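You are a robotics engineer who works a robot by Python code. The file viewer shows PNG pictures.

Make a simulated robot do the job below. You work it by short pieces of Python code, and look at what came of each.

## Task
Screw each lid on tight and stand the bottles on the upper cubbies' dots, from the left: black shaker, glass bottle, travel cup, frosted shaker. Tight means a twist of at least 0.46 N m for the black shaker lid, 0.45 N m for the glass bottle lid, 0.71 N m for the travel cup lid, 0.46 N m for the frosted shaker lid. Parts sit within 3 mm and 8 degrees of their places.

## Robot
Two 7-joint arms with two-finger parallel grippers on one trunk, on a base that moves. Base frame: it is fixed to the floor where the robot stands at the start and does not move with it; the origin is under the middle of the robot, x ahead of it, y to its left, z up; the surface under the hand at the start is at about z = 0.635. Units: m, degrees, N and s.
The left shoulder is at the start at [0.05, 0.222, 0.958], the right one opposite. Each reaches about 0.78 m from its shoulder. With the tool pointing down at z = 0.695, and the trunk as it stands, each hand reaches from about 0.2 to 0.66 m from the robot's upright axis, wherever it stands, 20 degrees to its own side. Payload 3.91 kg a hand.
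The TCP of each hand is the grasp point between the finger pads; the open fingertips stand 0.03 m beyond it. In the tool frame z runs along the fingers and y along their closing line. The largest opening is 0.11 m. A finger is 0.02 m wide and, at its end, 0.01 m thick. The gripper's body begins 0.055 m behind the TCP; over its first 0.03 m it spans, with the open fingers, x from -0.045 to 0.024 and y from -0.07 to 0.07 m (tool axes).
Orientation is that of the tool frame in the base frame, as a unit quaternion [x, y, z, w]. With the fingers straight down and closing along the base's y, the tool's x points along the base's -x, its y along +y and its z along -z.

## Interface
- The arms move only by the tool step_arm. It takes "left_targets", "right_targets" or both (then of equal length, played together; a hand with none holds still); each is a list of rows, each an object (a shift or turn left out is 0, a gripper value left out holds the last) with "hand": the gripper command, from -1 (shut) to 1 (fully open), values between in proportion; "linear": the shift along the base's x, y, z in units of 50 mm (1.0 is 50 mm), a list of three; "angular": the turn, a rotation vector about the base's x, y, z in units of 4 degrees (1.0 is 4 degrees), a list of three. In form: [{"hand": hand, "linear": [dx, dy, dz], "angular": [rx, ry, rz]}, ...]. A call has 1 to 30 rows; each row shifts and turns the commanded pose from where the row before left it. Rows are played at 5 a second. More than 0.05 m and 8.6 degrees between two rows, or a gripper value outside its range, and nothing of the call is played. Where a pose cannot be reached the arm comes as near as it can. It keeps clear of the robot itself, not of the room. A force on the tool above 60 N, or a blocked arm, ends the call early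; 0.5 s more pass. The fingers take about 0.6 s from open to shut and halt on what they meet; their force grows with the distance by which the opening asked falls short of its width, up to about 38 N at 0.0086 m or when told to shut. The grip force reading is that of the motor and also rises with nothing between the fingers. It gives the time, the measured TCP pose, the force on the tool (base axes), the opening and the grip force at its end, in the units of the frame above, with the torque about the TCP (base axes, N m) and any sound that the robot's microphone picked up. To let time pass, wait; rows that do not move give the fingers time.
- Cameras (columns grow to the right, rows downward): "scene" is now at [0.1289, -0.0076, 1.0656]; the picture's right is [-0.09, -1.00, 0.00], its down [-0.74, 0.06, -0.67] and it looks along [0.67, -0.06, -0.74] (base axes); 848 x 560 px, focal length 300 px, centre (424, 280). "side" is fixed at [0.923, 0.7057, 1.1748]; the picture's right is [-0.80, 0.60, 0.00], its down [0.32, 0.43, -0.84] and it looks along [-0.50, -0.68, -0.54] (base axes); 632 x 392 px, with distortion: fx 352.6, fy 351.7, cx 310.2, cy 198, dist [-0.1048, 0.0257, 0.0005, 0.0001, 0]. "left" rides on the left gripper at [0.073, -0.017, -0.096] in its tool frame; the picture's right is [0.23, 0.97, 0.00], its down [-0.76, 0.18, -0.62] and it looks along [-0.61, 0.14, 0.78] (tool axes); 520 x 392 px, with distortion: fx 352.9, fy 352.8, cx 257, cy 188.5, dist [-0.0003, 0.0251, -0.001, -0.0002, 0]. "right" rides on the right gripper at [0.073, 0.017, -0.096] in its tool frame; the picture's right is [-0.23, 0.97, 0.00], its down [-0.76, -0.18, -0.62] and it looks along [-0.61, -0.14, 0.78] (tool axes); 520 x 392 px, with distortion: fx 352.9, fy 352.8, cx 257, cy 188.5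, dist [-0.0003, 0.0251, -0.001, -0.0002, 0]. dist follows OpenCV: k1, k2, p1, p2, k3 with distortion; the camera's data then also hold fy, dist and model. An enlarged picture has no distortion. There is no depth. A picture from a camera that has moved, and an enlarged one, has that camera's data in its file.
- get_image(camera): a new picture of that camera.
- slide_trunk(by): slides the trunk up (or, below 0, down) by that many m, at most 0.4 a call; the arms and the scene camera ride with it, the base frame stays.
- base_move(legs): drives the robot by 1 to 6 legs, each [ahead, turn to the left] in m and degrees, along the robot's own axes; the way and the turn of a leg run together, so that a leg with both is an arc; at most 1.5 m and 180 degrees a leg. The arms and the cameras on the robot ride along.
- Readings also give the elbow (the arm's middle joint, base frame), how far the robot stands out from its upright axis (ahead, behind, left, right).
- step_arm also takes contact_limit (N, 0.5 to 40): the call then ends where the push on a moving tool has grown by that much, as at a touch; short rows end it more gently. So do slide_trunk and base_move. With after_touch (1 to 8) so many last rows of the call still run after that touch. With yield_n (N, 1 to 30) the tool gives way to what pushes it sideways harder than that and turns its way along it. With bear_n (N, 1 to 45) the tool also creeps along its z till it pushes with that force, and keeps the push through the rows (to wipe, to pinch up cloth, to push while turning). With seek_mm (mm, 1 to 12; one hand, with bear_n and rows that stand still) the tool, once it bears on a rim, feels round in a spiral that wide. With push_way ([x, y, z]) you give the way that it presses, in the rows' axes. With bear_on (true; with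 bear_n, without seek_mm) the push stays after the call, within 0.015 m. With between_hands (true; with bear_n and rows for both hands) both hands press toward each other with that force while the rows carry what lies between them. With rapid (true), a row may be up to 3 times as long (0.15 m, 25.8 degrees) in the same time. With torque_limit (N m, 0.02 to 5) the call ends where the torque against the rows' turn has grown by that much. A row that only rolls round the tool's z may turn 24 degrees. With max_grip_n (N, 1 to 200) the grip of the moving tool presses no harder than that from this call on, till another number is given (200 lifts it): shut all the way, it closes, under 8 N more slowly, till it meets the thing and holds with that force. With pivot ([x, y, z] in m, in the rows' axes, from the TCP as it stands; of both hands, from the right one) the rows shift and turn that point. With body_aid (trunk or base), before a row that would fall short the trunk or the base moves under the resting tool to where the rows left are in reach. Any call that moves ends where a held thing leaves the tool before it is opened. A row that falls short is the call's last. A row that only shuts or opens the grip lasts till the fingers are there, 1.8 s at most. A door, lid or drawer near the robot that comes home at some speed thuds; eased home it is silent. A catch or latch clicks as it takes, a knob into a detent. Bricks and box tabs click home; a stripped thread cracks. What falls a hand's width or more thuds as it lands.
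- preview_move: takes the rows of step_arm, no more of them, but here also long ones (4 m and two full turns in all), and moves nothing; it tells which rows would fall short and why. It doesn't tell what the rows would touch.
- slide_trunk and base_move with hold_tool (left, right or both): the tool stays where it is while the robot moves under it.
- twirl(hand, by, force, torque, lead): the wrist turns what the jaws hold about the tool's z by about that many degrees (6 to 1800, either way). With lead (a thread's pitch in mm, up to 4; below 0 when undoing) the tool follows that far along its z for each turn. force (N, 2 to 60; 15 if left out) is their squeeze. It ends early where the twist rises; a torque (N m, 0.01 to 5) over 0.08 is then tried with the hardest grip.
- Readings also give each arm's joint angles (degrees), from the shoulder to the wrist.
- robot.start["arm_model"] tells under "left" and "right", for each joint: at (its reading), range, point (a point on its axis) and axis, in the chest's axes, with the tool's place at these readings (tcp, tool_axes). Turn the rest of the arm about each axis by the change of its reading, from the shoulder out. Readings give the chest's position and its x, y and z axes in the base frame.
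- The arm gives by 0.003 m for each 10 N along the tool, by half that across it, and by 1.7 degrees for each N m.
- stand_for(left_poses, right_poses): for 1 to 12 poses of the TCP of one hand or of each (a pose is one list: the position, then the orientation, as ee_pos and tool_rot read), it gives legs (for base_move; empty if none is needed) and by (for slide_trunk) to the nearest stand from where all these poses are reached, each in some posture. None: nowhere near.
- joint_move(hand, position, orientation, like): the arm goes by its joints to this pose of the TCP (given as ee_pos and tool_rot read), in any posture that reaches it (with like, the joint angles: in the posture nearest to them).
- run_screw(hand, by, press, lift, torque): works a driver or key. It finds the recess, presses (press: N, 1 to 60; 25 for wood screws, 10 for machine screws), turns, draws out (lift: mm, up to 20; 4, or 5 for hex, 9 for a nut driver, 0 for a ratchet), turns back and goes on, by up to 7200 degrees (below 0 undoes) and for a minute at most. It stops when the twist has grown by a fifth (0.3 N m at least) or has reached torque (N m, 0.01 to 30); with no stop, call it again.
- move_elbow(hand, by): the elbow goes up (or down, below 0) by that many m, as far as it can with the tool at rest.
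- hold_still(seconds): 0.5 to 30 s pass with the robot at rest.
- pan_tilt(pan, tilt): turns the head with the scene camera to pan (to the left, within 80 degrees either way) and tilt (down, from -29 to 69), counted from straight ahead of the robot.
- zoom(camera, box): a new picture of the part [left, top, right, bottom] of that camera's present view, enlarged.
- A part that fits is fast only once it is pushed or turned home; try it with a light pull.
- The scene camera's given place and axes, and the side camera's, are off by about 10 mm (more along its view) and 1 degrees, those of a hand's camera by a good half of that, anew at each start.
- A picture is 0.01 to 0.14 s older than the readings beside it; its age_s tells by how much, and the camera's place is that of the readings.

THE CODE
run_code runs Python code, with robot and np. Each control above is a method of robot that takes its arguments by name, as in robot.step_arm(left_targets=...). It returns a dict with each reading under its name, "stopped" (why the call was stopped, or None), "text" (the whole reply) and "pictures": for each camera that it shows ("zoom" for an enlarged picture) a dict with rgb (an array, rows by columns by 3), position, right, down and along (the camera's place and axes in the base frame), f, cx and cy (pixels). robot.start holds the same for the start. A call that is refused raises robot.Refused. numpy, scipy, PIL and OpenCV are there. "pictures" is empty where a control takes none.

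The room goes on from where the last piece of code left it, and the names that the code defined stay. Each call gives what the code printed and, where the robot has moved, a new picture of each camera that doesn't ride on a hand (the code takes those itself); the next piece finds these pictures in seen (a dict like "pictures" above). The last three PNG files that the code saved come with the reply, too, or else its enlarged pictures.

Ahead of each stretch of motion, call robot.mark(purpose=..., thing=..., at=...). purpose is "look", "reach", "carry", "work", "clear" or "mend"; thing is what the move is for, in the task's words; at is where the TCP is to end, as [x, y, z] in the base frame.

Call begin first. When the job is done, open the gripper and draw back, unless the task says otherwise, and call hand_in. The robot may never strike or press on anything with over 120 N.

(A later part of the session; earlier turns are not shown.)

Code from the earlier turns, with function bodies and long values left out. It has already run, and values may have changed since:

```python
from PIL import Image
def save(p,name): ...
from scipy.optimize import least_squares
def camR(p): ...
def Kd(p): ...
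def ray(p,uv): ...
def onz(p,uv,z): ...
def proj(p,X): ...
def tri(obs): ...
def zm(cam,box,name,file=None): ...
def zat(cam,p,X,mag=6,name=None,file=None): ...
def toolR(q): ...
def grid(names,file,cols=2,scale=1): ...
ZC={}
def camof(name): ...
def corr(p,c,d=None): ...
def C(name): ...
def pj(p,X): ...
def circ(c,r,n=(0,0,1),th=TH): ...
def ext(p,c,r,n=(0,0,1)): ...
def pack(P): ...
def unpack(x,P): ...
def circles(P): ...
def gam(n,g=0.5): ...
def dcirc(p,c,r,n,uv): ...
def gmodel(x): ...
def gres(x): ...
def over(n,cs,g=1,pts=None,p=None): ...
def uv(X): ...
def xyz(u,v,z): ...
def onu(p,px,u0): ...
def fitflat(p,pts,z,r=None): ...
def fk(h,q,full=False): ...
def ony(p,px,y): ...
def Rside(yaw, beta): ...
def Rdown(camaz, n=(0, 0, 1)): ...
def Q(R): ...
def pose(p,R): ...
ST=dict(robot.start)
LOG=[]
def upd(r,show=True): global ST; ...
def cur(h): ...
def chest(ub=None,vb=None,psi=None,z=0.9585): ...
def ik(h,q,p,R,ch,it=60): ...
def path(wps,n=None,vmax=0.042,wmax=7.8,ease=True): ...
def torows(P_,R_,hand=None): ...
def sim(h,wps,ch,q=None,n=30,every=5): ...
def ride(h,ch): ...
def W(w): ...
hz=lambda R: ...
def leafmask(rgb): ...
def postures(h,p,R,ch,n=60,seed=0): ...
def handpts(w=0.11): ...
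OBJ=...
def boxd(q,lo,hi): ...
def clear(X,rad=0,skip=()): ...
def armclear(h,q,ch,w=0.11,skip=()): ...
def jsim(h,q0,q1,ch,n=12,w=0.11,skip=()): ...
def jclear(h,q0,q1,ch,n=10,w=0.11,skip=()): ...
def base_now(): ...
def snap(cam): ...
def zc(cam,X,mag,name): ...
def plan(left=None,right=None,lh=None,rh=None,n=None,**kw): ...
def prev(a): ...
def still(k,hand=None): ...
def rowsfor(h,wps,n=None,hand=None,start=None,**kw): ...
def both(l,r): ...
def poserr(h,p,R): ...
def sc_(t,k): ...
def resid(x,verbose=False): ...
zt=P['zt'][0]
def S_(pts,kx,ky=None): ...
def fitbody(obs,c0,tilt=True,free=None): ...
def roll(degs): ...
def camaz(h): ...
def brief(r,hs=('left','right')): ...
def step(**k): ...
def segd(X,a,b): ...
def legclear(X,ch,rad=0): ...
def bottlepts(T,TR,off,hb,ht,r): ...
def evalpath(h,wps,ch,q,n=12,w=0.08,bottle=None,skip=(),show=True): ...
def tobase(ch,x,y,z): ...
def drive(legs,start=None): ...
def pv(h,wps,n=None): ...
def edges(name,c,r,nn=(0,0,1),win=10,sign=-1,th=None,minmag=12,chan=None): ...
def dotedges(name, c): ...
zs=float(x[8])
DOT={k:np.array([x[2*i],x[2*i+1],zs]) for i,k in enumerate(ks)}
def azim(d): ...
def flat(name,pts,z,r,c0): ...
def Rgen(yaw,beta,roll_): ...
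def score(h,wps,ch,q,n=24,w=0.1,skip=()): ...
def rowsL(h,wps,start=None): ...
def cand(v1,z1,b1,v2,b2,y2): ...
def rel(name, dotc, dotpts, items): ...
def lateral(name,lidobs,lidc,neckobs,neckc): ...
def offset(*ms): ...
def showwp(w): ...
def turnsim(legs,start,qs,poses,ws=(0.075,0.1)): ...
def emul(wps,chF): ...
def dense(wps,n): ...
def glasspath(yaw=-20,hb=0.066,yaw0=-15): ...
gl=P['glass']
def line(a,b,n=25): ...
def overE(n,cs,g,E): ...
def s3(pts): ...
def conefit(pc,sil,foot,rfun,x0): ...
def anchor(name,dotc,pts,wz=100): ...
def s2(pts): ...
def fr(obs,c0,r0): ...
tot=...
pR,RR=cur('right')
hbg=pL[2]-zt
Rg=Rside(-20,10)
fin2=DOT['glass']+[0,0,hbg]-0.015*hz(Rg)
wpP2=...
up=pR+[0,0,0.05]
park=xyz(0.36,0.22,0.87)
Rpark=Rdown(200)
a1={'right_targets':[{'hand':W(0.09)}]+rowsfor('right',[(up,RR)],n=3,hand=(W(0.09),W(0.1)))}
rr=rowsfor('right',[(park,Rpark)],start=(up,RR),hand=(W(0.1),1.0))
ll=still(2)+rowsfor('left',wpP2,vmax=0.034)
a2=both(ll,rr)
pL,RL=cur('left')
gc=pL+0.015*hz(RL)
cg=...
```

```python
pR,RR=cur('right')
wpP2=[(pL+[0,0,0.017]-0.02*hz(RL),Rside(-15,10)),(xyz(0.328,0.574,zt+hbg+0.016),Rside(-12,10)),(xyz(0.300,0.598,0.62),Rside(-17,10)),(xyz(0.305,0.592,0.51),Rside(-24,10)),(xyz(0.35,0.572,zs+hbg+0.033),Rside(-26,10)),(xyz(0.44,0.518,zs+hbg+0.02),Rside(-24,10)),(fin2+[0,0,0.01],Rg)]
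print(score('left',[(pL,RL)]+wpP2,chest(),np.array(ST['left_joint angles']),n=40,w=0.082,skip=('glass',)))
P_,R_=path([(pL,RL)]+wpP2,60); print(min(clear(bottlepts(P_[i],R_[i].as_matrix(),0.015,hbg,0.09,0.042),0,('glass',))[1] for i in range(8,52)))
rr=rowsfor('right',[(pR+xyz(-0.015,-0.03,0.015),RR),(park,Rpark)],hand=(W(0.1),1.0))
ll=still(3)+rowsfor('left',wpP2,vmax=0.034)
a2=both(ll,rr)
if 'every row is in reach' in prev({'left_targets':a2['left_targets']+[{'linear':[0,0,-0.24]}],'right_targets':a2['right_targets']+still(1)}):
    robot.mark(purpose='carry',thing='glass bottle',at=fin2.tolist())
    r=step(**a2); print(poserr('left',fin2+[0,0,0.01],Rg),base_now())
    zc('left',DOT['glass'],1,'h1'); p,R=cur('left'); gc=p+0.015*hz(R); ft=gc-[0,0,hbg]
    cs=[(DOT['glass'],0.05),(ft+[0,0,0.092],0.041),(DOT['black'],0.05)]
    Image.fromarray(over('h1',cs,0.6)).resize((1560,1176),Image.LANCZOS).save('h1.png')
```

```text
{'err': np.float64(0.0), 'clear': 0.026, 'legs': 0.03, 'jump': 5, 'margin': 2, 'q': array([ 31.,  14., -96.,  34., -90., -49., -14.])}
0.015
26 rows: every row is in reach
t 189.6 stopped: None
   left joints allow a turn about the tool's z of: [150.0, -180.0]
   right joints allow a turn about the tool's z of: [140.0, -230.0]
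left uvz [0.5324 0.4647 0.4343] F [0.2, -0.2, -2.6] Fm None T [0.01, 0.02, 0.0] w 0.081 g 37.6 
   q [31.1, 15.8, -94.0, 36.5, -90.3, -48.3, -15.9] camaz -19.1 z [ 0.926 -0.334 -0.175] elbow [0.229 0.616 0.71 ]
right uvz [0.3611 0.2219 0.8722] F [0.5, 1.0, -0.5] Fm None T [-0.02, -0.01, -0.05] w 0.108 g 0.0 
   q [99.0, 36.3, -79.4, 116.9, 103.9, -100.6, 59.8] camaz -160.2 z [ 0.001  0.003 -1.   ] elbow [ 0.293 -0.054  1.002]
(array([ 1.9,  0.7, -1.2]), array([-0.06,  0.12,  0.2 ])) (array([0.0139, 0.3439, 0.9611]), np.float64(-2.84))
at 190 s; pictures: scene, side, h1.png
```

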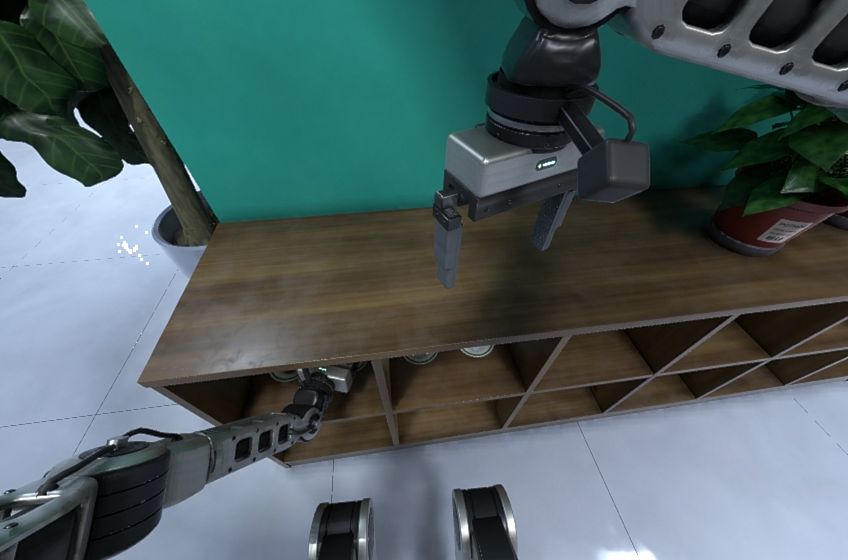

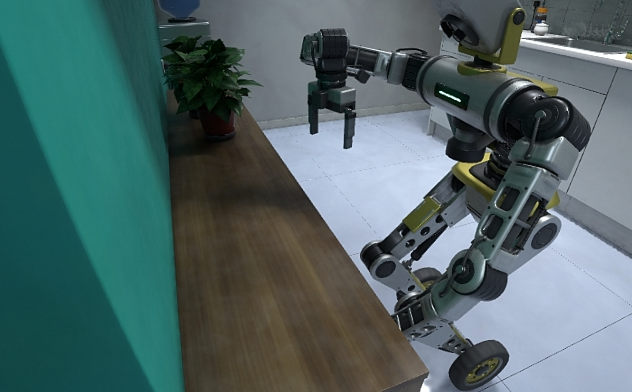

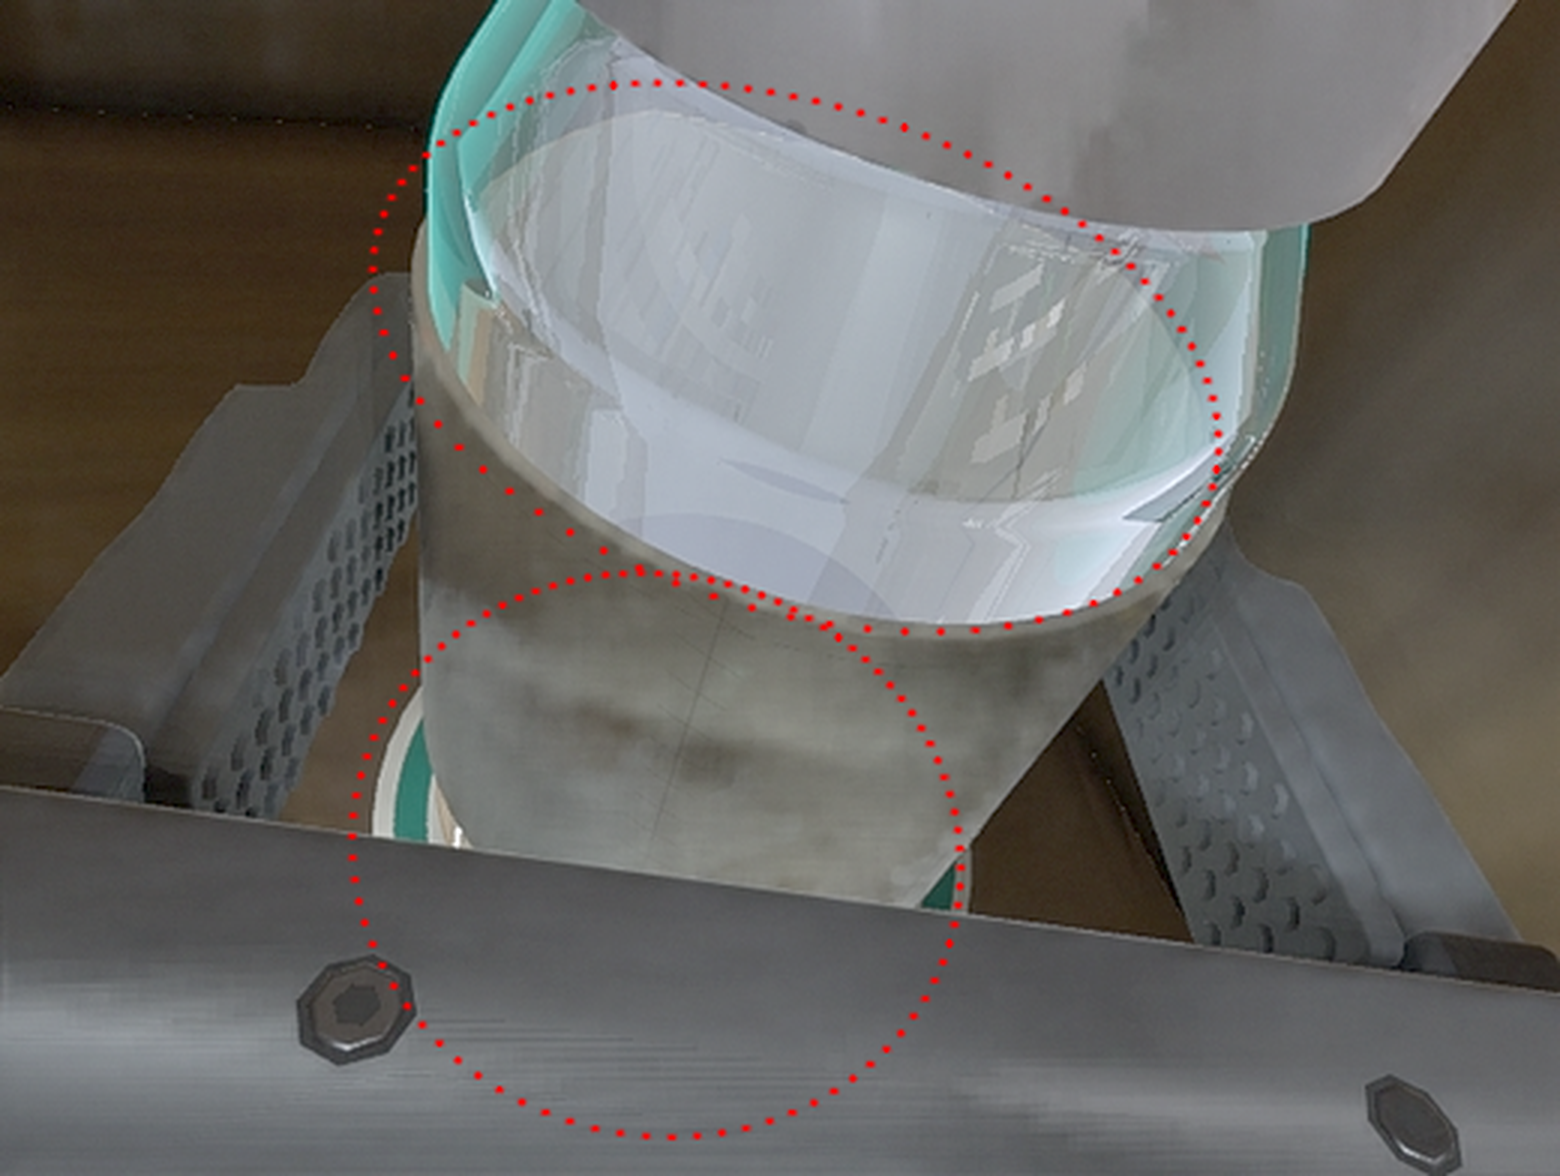

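```python
zm('left',[110,200,340,320],'h2'); ZC['h2']='left'
im=gam('h2',0.6); print(im.shape); Image.fromarray(im).resize((im.shape[1]*3,im.shape[0]*3),Image.LANCZOS).save('h2.png')
pc=C('h1')
dp=s3([(372,832),(376,790),(388,745),(405,708),(421,686),(966,850),(971,880),(969,910)])
g=least_squares(lambda y:dcirc(pc,y,0.05,(0,0,1),dp),DOT['glass'],x_scale=0.01); print('dot free z',uv(g.x),g.fun.round(1))
dc=flat('h1',dp,zs,0.05,DOT['glass'])
silg=s3([(413,280),(417,400),(420,560),(424,700),(1215,535),(1150,618),(1080,703),(1000,802),(925,900)])
for rr_ in (0.0405,0.041):
    s=conefit(pc,silg,ft[2],lambda h,x:rr_+0*h,[*gc[:2]])
    print(rr_,'axis-nom',uv(np.r_[s.x[:2]-gc[:2],0])*1000,s.fun.round(2),'dot-axis',uv(np.r_[dc-s.x[:2],0])*1000)
print('nominal: dot - (TCP axis)',uv(DOT['glass']-ft)*1000)
```

```text
(392, 520, 3)
dot free z [0.5449 0.4562 0.3562] [-0.3 -0.2  0.1  0.4  0.  -1.2  0.4  0.7]
[0.545  0.4561 0.3576] [-0.3 -0.5 -0.5 -0.4 -0.9 -2.2 -0.6 -0. ]
0.0405 axis-nom [-1.0275 -2.5808  0.    ] [-0.14 -0.15  0.09  0.19  0.07  0.13 -0.06 -0.2   0.06] dot-axis [-0.4658 -0.8997  0.    ]
0.041 axis-nom [-0.0716 -3.157   0.    ] [-0.14 -0.15  0.09  0.2   0.07  0.13 -0.06 -0.2   0.06] dot-axis [-1.4217 -0.3235  0.    ]
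nominal: dot - (TCP axis) [-1.9121 -0.6944 -8.789 ]
at 190 s; pictures: h2.png
```

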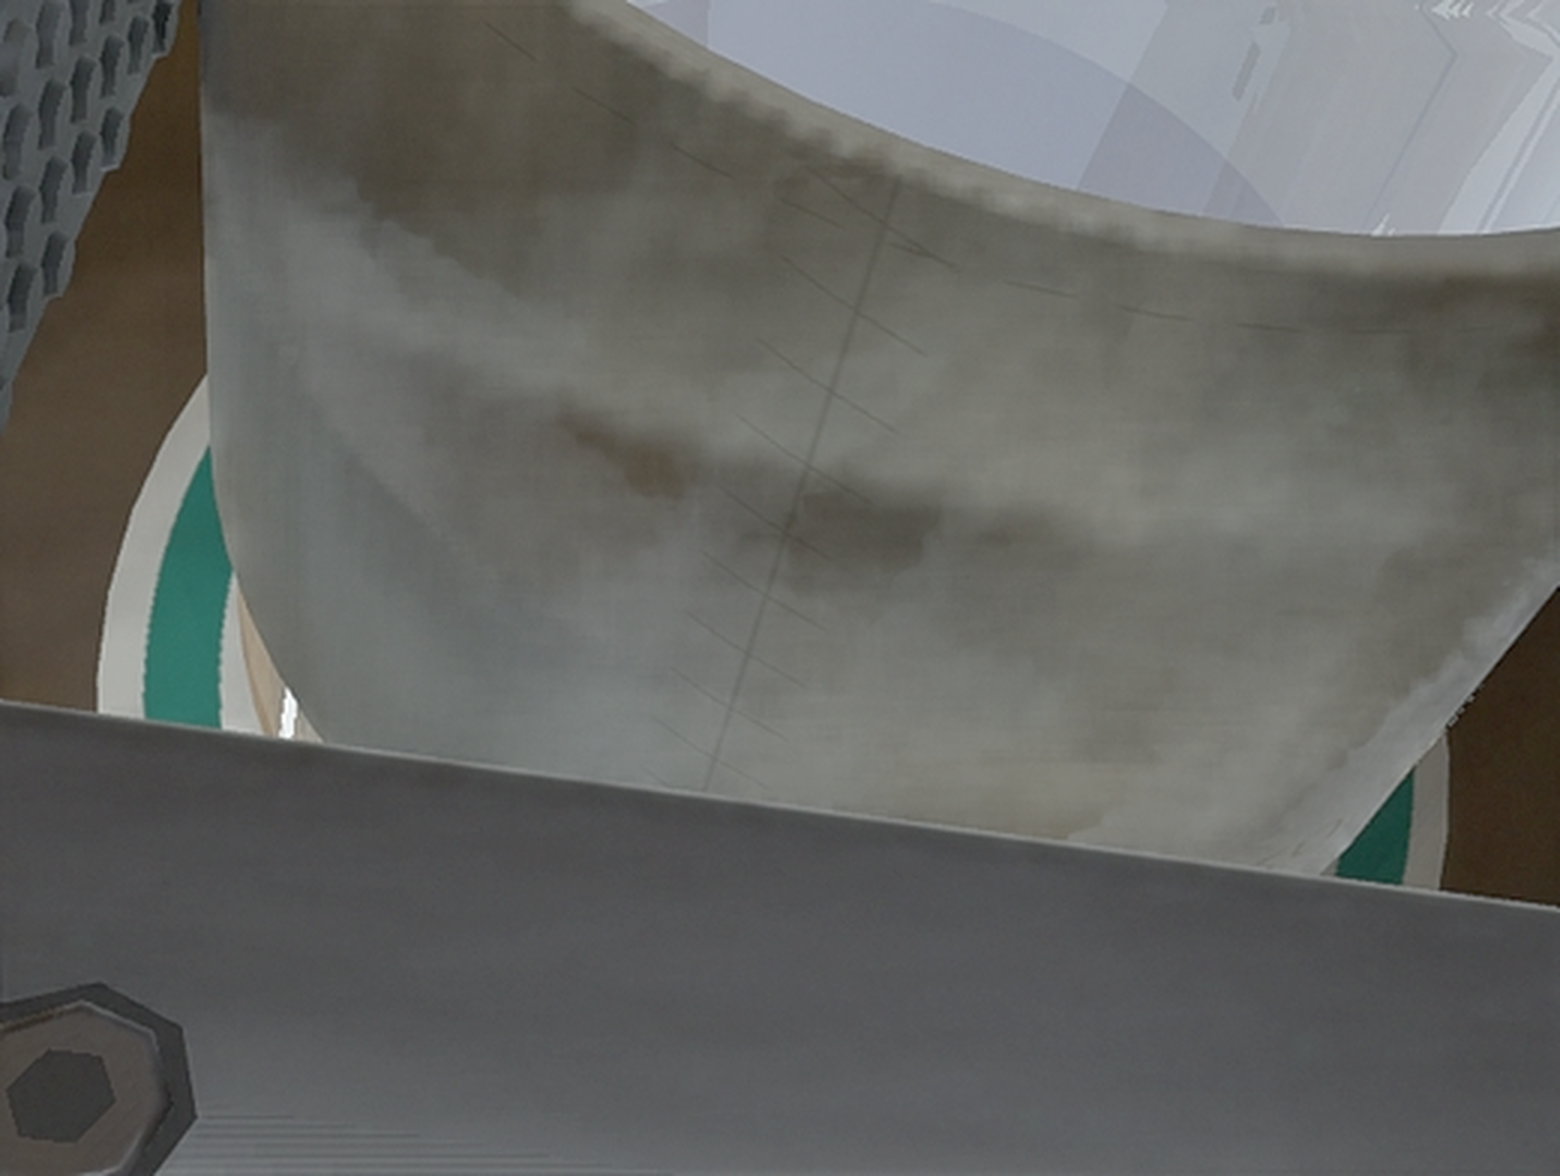

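```python
dp2=s3([(206,375),(165,440),(130,520),(105,610),(97,705),(1446,735),(1449,790),(1447,840),(1440,888)])
g=least_squares(lambda y:dcirc(C('h2'),y,0.05,(0,0,1),dp2),DOT['glass'],x_scale=0.01); print('dot free z',uv(g.x),g.fun.round(1))
dd=uv(np.r_[g.x[:2]-s.x[:2],0]); print('dot-axis (r 0.041)',dd*1000)
if np.abs(dd).max()<0.003:
    rows=[{'linear':list(xyz(-0.0012,-0.0005,-0.005)/0.05)},{'linear':[0,0,-0.07]},{'linear':[0,0,-0.05]},{'linear':[0,0,-0.04]}]
    r=step(left_targets=rows,contact_limit=4); print(poserr('left',fin2,Rg))
    zm('left',[110,200,340,320],'h3'); ZC['h3']='left'
    im=gam('h3',0.6); Image.fromarray(im).resize((im.shape[1]*3,im.shape[0]*3),Image.LANCZOS).save('h3.png')
```

```text
dot free z [0.5451 0.4558 0.3564] [ 0.1  0.1 -0.2  0.2 -0.2 -0.4 -0.   0.2  0.1]
dot-axis (r 0.041) [-1.2859 -0.5857  0.    ]
t 190.9 stopped: stopped in row 4 (left hand): the force on the tool changed by as much as was asked; the commanded pose now lies on the row's line, as far along as the tool got
   left joints allow a turn about the tool's z of: [160.0, -180.0]
   stopped in row 4 (left hand): the force on the tool changed by as much as was asked; the commanded pose now lies on the row's line, as far along as the tool got
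left uvz [0.5308 0.4632 0.4271] F [0.2, -0.4, -1.3] Fm None T [-0.06, -0.04, -0.01] w 0.081 g 38.0 
   q [30.7, 13.0, -95.1, 30.9, -91.9, -49.2, -12.2] camaz -19.2 z [ 0.926 -0.336 -0.17 ] elbow [0.227 0.603 0.708]
right uvz [0.361  0.2219 0.8721] F [-0.1, -0.6, 0.6] Fm None T [-0.01, -0.03, -0.01] w 0.108 g 0.0 
   q [99.0, 36.3, -79.4, 116.9, 103.9, -100.6, 59.8] camaz -160.2 z [-0.001  0.002 -1.   ] elbow [ 0.293 -0.054  1.002]
(array([ 0.3, -0.8,  1.6]), array([-0.22, -0.08,  0.1 ]))
at 191 s; pictures: scene, side, h3.png
```

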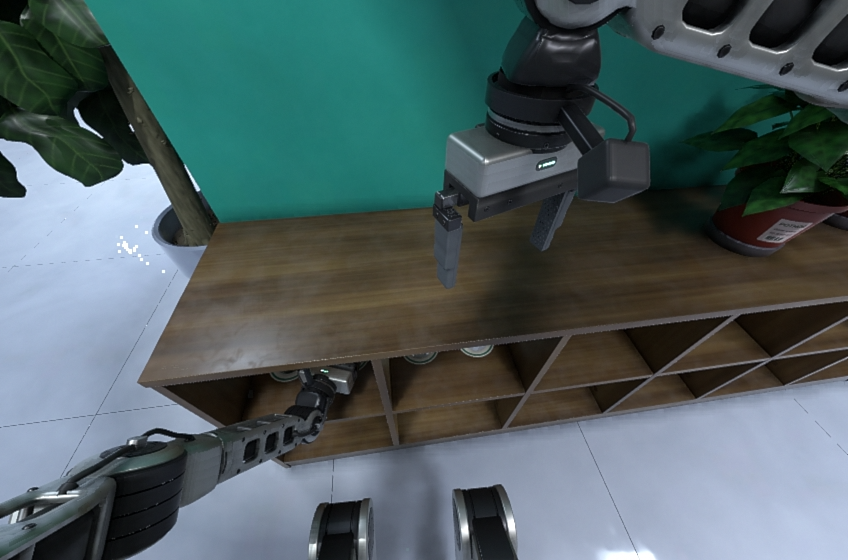

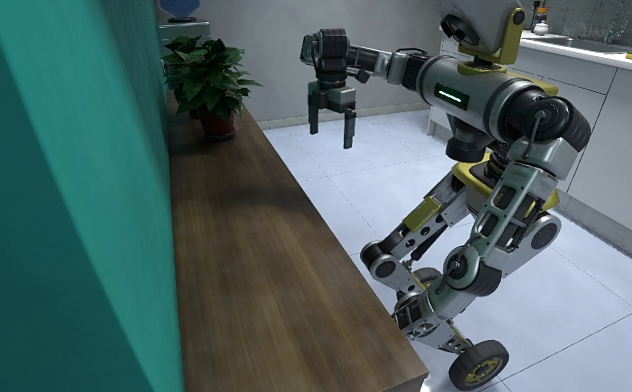

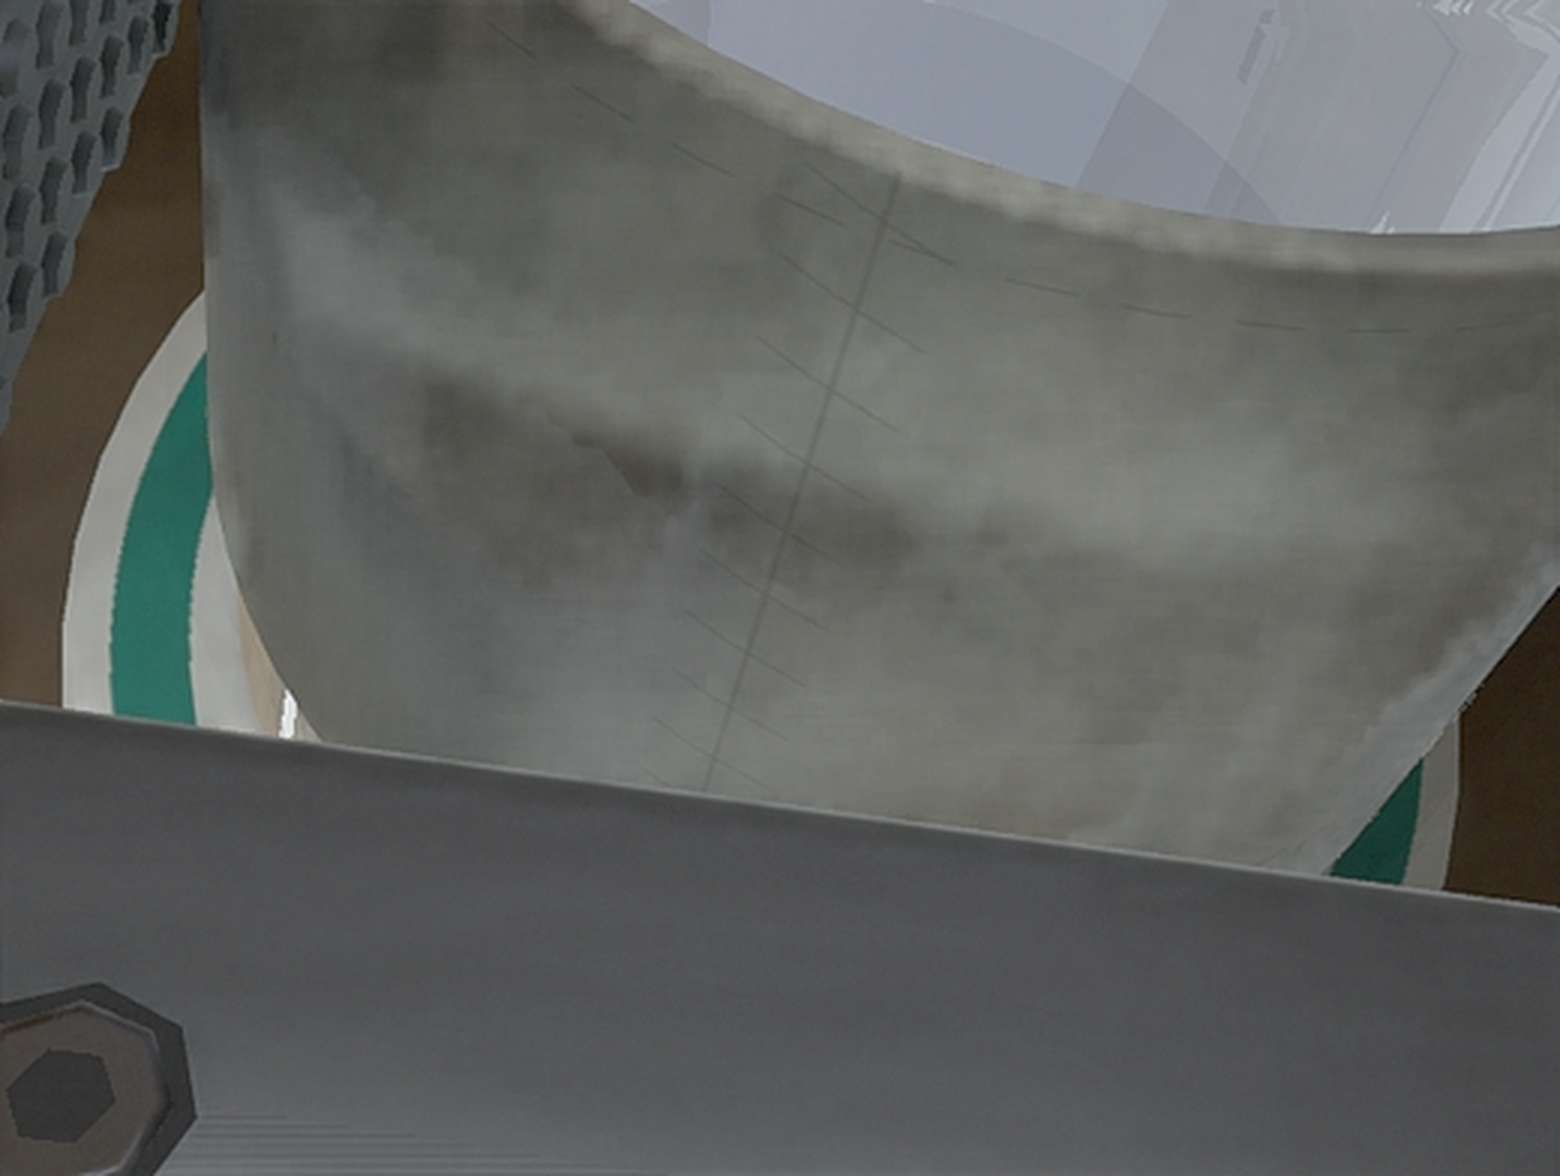

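```python
zc('left',DOT['glass'],1,'h4'); p,R=cur('left'); gc=p+0.015*hz(R); ft=gc-[0,0,hbg]
dp3=s3([(204,290),(155,350),(110,430),(78,510),(63,620),(63,705),(1458,720),(1459,780),(1452,840),(1444,888)])
g=least_squares(lambda y:dcirc(C('h3'),y,0.05,(0,0,1),dp3),DOT['glass'],x_scale=0.01); print('dot',uv(g.x),g.fun.round(1))
for rr_ in (0.0405,0.041):
    s=conefit(C('h4'),silg,ft[2],lambda h,x:rr_+0*h,[*gc[:2]]); print(rr_,'dot-axis',uv(np.r_[g.x[:2]-s.x[:2],0])*1000)
OBJ['glass']=(DOT['glass'][:2],0.041,zs+0.156)
o1=p-0.05*hz(R)+[0,0,0.006]; o2=xyz(0.425,0.512,0.445); Ro=Rside(-23,10)
wpO=[(o1,R),(o2,Ro)]
evalpath('left',[(p,R)]+wpO,chest(),ST['left_joint angles'],n=6,w=0.097,skip=('glass',))
a={'left_targets':[{'hand':W(0.097)}]+rowsfor('left',wpO,vmax=0.032)}; prev(a)
```

```text
dot [0.5444 0.4571 0.3578] [-0.7  0.2  0.3  1.2 -0.4 -0.6 -0.5 -0.  -0.1  0.6]
0.0405 dot-axis [0.2407 0.5264 0.    ]
0.041 dot-axis [-0.7181  1.1048  0.    ]
0 [0.531 0.463 0.427] [ 31.  13. -95.  30. -92. -49. -12.] 0.0 el [0.23 0.6  0.71] ('div1', 0.022) ('top', 0.047) legs 0.048 None
1 [0.521 0.466 0.428] [ 30.  16. -94.  36. -91. -50. -15.] 0.0 el [0.22 0.62 0.71] ('div1', 0.025) ('top', 0.053) legs 0.04 None
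2 [0.5   0.474 0.431] [ 28.  20. -93.  44. -90. -51. -20.] 0.0 el [0.21 0.64 0.71] ('div1', 0.032) ('top', 0.067) legs 0.028 None
3 [0.476 0.484 0.434] [ 26.  25. -93.  52. -89. -53. -24.] 0.0 el [0.2  0.67 0.71] ('blk', 0.035) ('top', 0.082) legs 0.019 None
4 [0.453 0.495 0.439] [ 24.  30. -94.  59. -89. -54. -26.] 0.0 el [0.19 0.69 0.72] ('blk', 0.034) ('top', 0.096) legs 0.018 None
5 [0.434 0.506 0.443] [ 23.  34. -94.  63. -90. -56. -26.] 0.0 el [0.18 0.71 0.72] ('blk', 0.037) ('top', 0.107) legs 0.024 None
6 [0.425 0.512 0.445] [ 23.  35. -95.  65. -91. -56. -27.] 0.0 el [0.18 0.71 0.73] ('blk', 0.04) ('top', 0.113) legs 0.028 None
7 rows: every row is in reach
at 191 s; pictures: scene, side, 474_zoom.png
```

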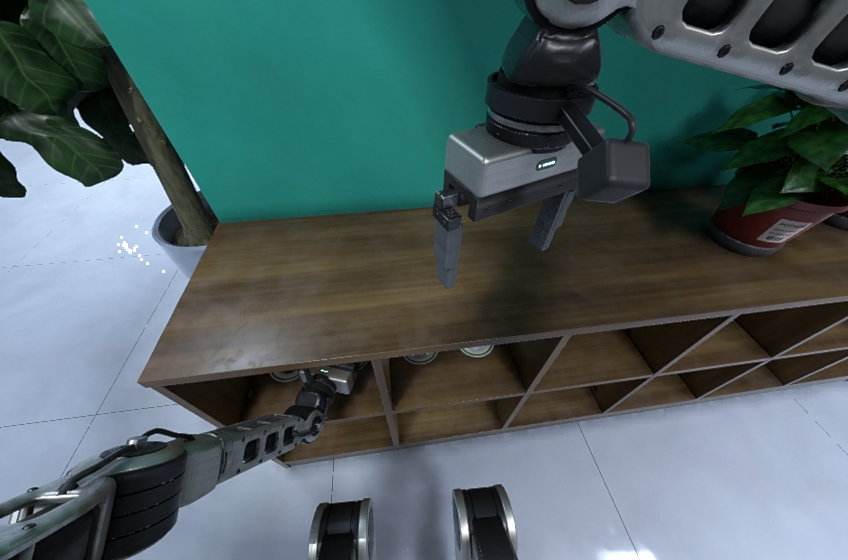

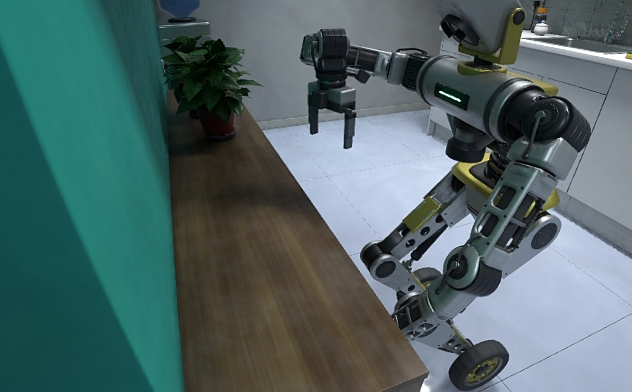

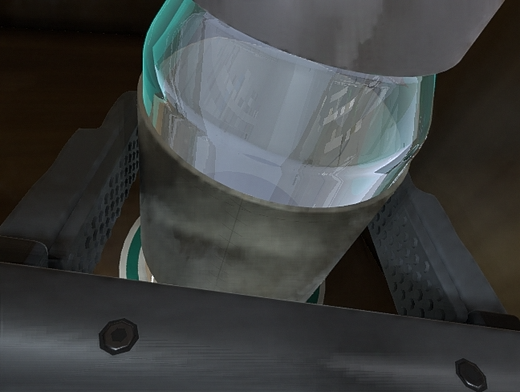

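```python
end=xyz(0.29,0.595,0.505); Rend=Rside(-25,10)
wpO=[(p-0.05*hz(R)+xyz(0,0.002,0.007),Rside(-21,10)),(xyz(0.425,0.522,0.447),Rside(-24,10)),(xyz(0.35,0.568,0.465),Rside(-26,10)),(end,Rend)]
sc=score('left',[(p,R)]+wpO,chest(),np.array(ST['left_joint angles']),n=30,w=0.1,skip=('glass',)); print(sc)
rows=rowsfor('left',wpO,vmax=0.034); n=len(rows)
for i,rw in enumerate(rows): rw['hand']=float(np.interp(i,[0,3,n-1],[W(0.097),W(0.097),1.0]))
a={'left_targets':[{'hand':W(0.097)}]+rows}
if 'every row is in reach' in prev(a) and sc['clear']>0.015:
    robot.mark(purpose='clear',thing='glass bottle',at=end.tolist())
    r=step(**a)
    zc('left',DOT['glass'],1,'f0'); zc('left',DOT['glass']+[0,0,0.012],3.2,'f1'); zc('left',DOT['black']+[0,0,0.01],3.2,'f2')
    Image.fromarray(gam('f0',0.6)).save('f0.png')
    for n_ in('f1','f2'): Image.fromarray(gam(n_,0.6)).resize((1560,1176),Image.LANCZOS).save(n_+'.png')
```

```text
{'err': np.float64(0.0), 'clear': 0.02, 'legs': 0.024, 'jump': 4, 'margin': 28, 'q': array([  13.,   59., -100.,   91.,  -97.,  -69.,  -31.])}
12 rows: every row is in reach
t 194.2 stopped: None
   left joints allow a turn about the tool's z of: [140.0, -200.0]
left uvz [0.2885 0.5925 0.5038] F [0.1, 0.8, -0.3] Fm None T [-0.01, -0.04, -0.04] w 0.11 g 0.0 
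   q [12.5, 59.0, -99.9, 90.9, -97.6, -68.9, -31.1] camaz -27.1 z [ 0.891 -0.418 -0.179] elbow [0.118 0.807 0.792]
right uvz [0.361  0.2219 0.8722] F [-0.3, 0.6, -0.3] Fm None T [0.02, 0.03, 0.01] w 0.108 g 0.1 
   q [98.9, 36.3, -79.5, 116.9, 103.8, -100.5, 59.8] camaz -160.2 z [ 0.001  0.003 -1.   ] elbow [ 0.293 -0.054  1.002]
at 194 s; pictures: scene, side, f0.png, f1.png, f2.png
```

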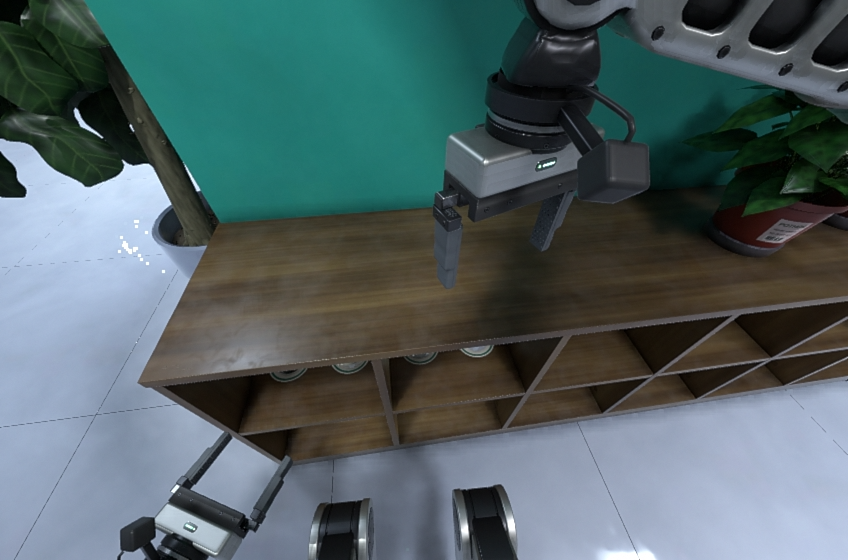

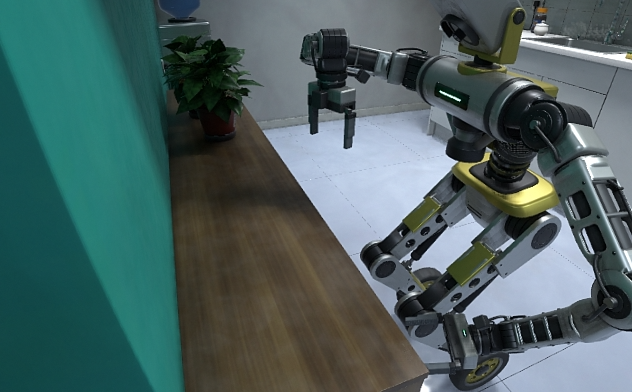

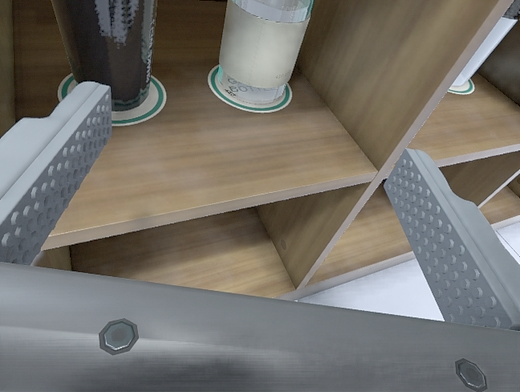

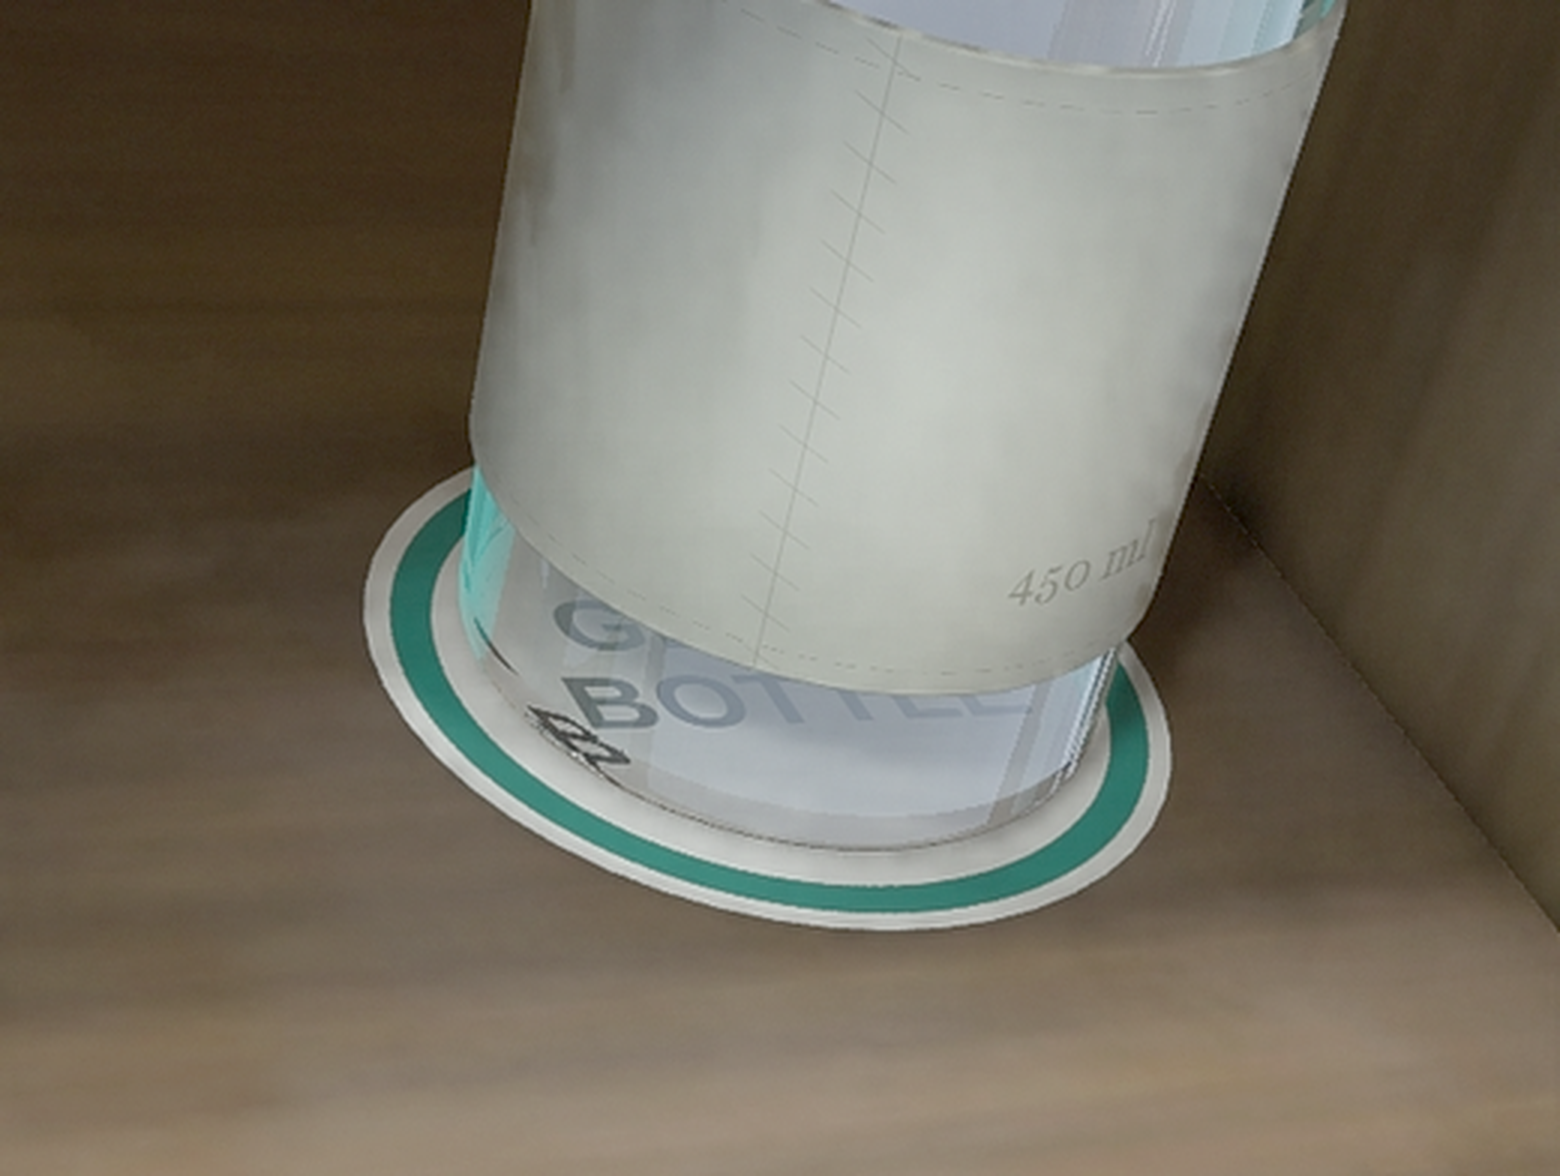

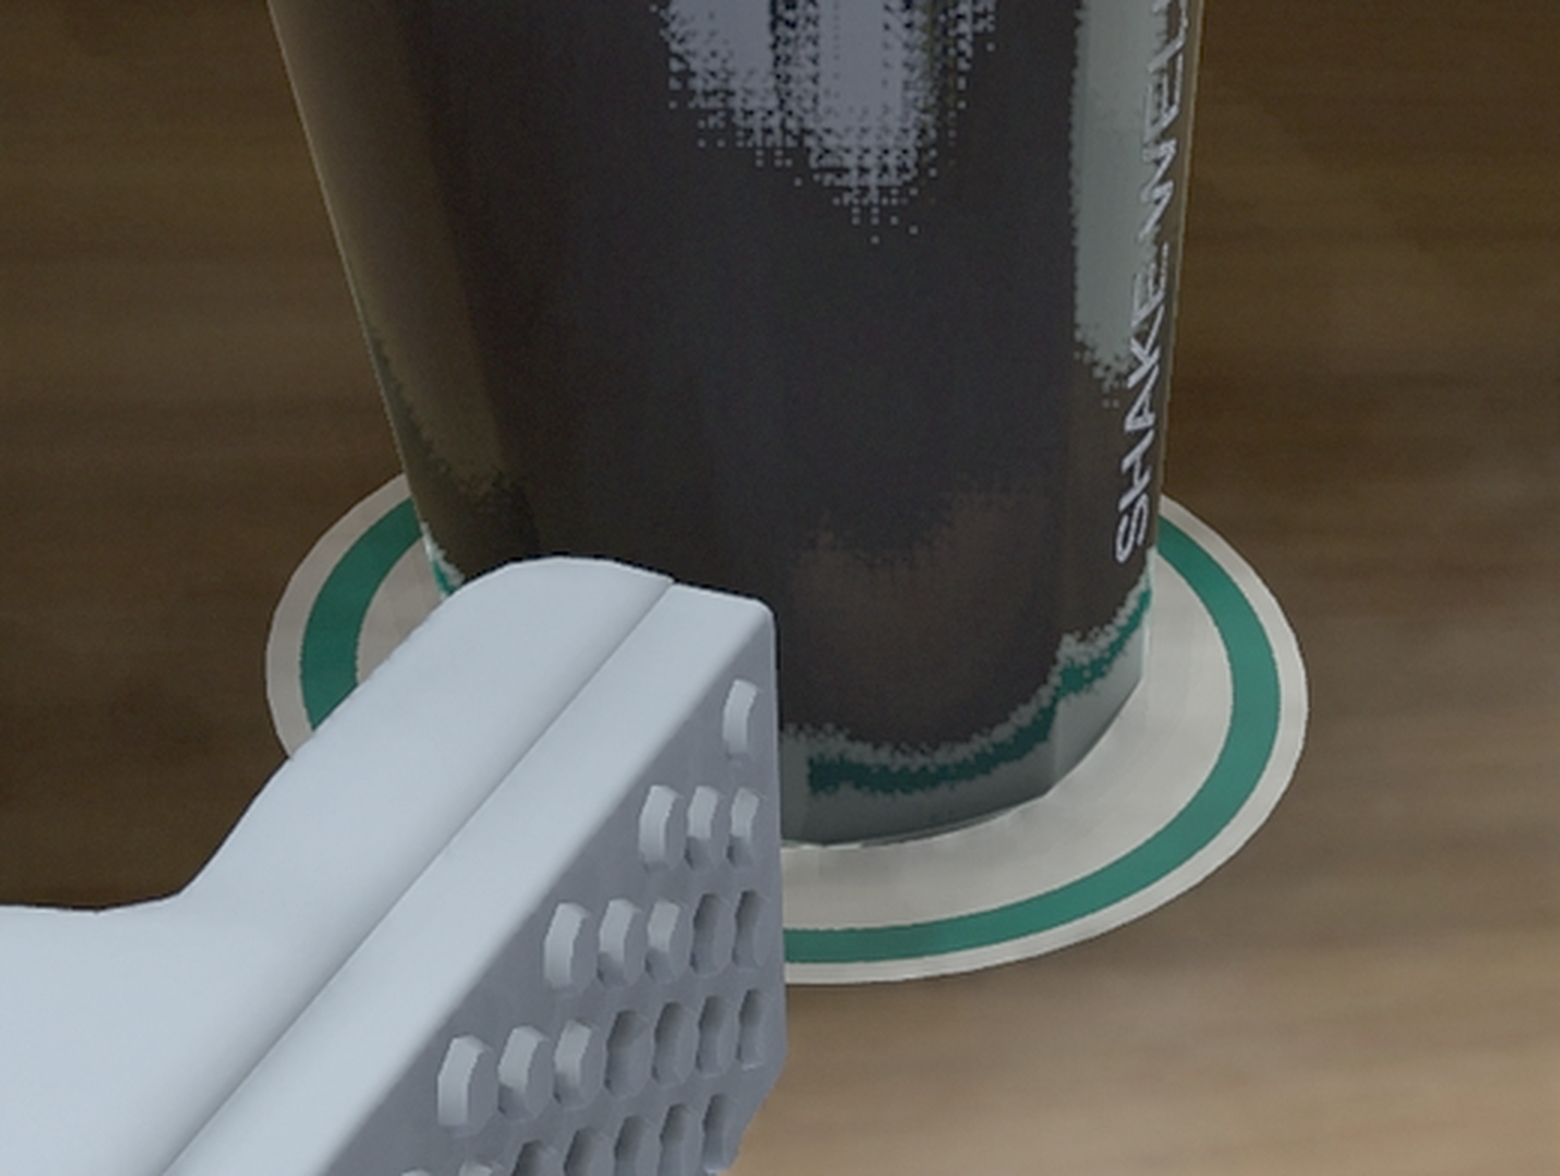

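```python
dpg=s3([(472,466),(410,508),(372,560),(363,615),(385,685),(440,755),(520,820),(640,882),(780,922),(890,931),(1000,917),(1090,880),(1150,820),(1171,760),(1160,695),(1130,642)])
slv=s3([(474,460),(495,505),(550,565),(640,625),(755,669),(860,690),(960,694),(1050,682),(1115,650),(1148,610)])
rel('f1',DOT['glass'],dpg,[(0.0235,0.041,slv,True),(0.0235,0.0408,slv,False)])
ims=[]
for k_ in ('black','glass','cup','frost'):
    zc('scene',DOT[k_]+xyz(-0.03,0,0),9,'e_'+k_); ims.append(gam('e_'+k_,0.55))
grid(ims,'e_all.png',cols=2)
zc('left',DOT['frost']+[0,0,0.03],3.5,'e_l'); Image.fromarray(gam('e_l',0.6)).resize((1040,784),Image.LANCZOS).save('e_l.png')
print([ (l.get('time'),[x for x in l['text'].split('\n') if any(w in x.lower() for w in('sound','heard','thud','crack','click','bump'))]) for l in LOG if any(w in l.get('text','').lower() for w in('sound','heard','thud','crack','click','bump'))])
```

```text
cam shift mm [-0.3313  1.9895 -0.7789] 1.4
  h 0.0235 offset mm [ 1.4 -1.1] r 0.0412 0.5
  h 0.0235 offset mm [ 0.9 -0.9] r 0.0408 0.7
[]
at 194 s; pictures: e_all.png, e_l.png
```

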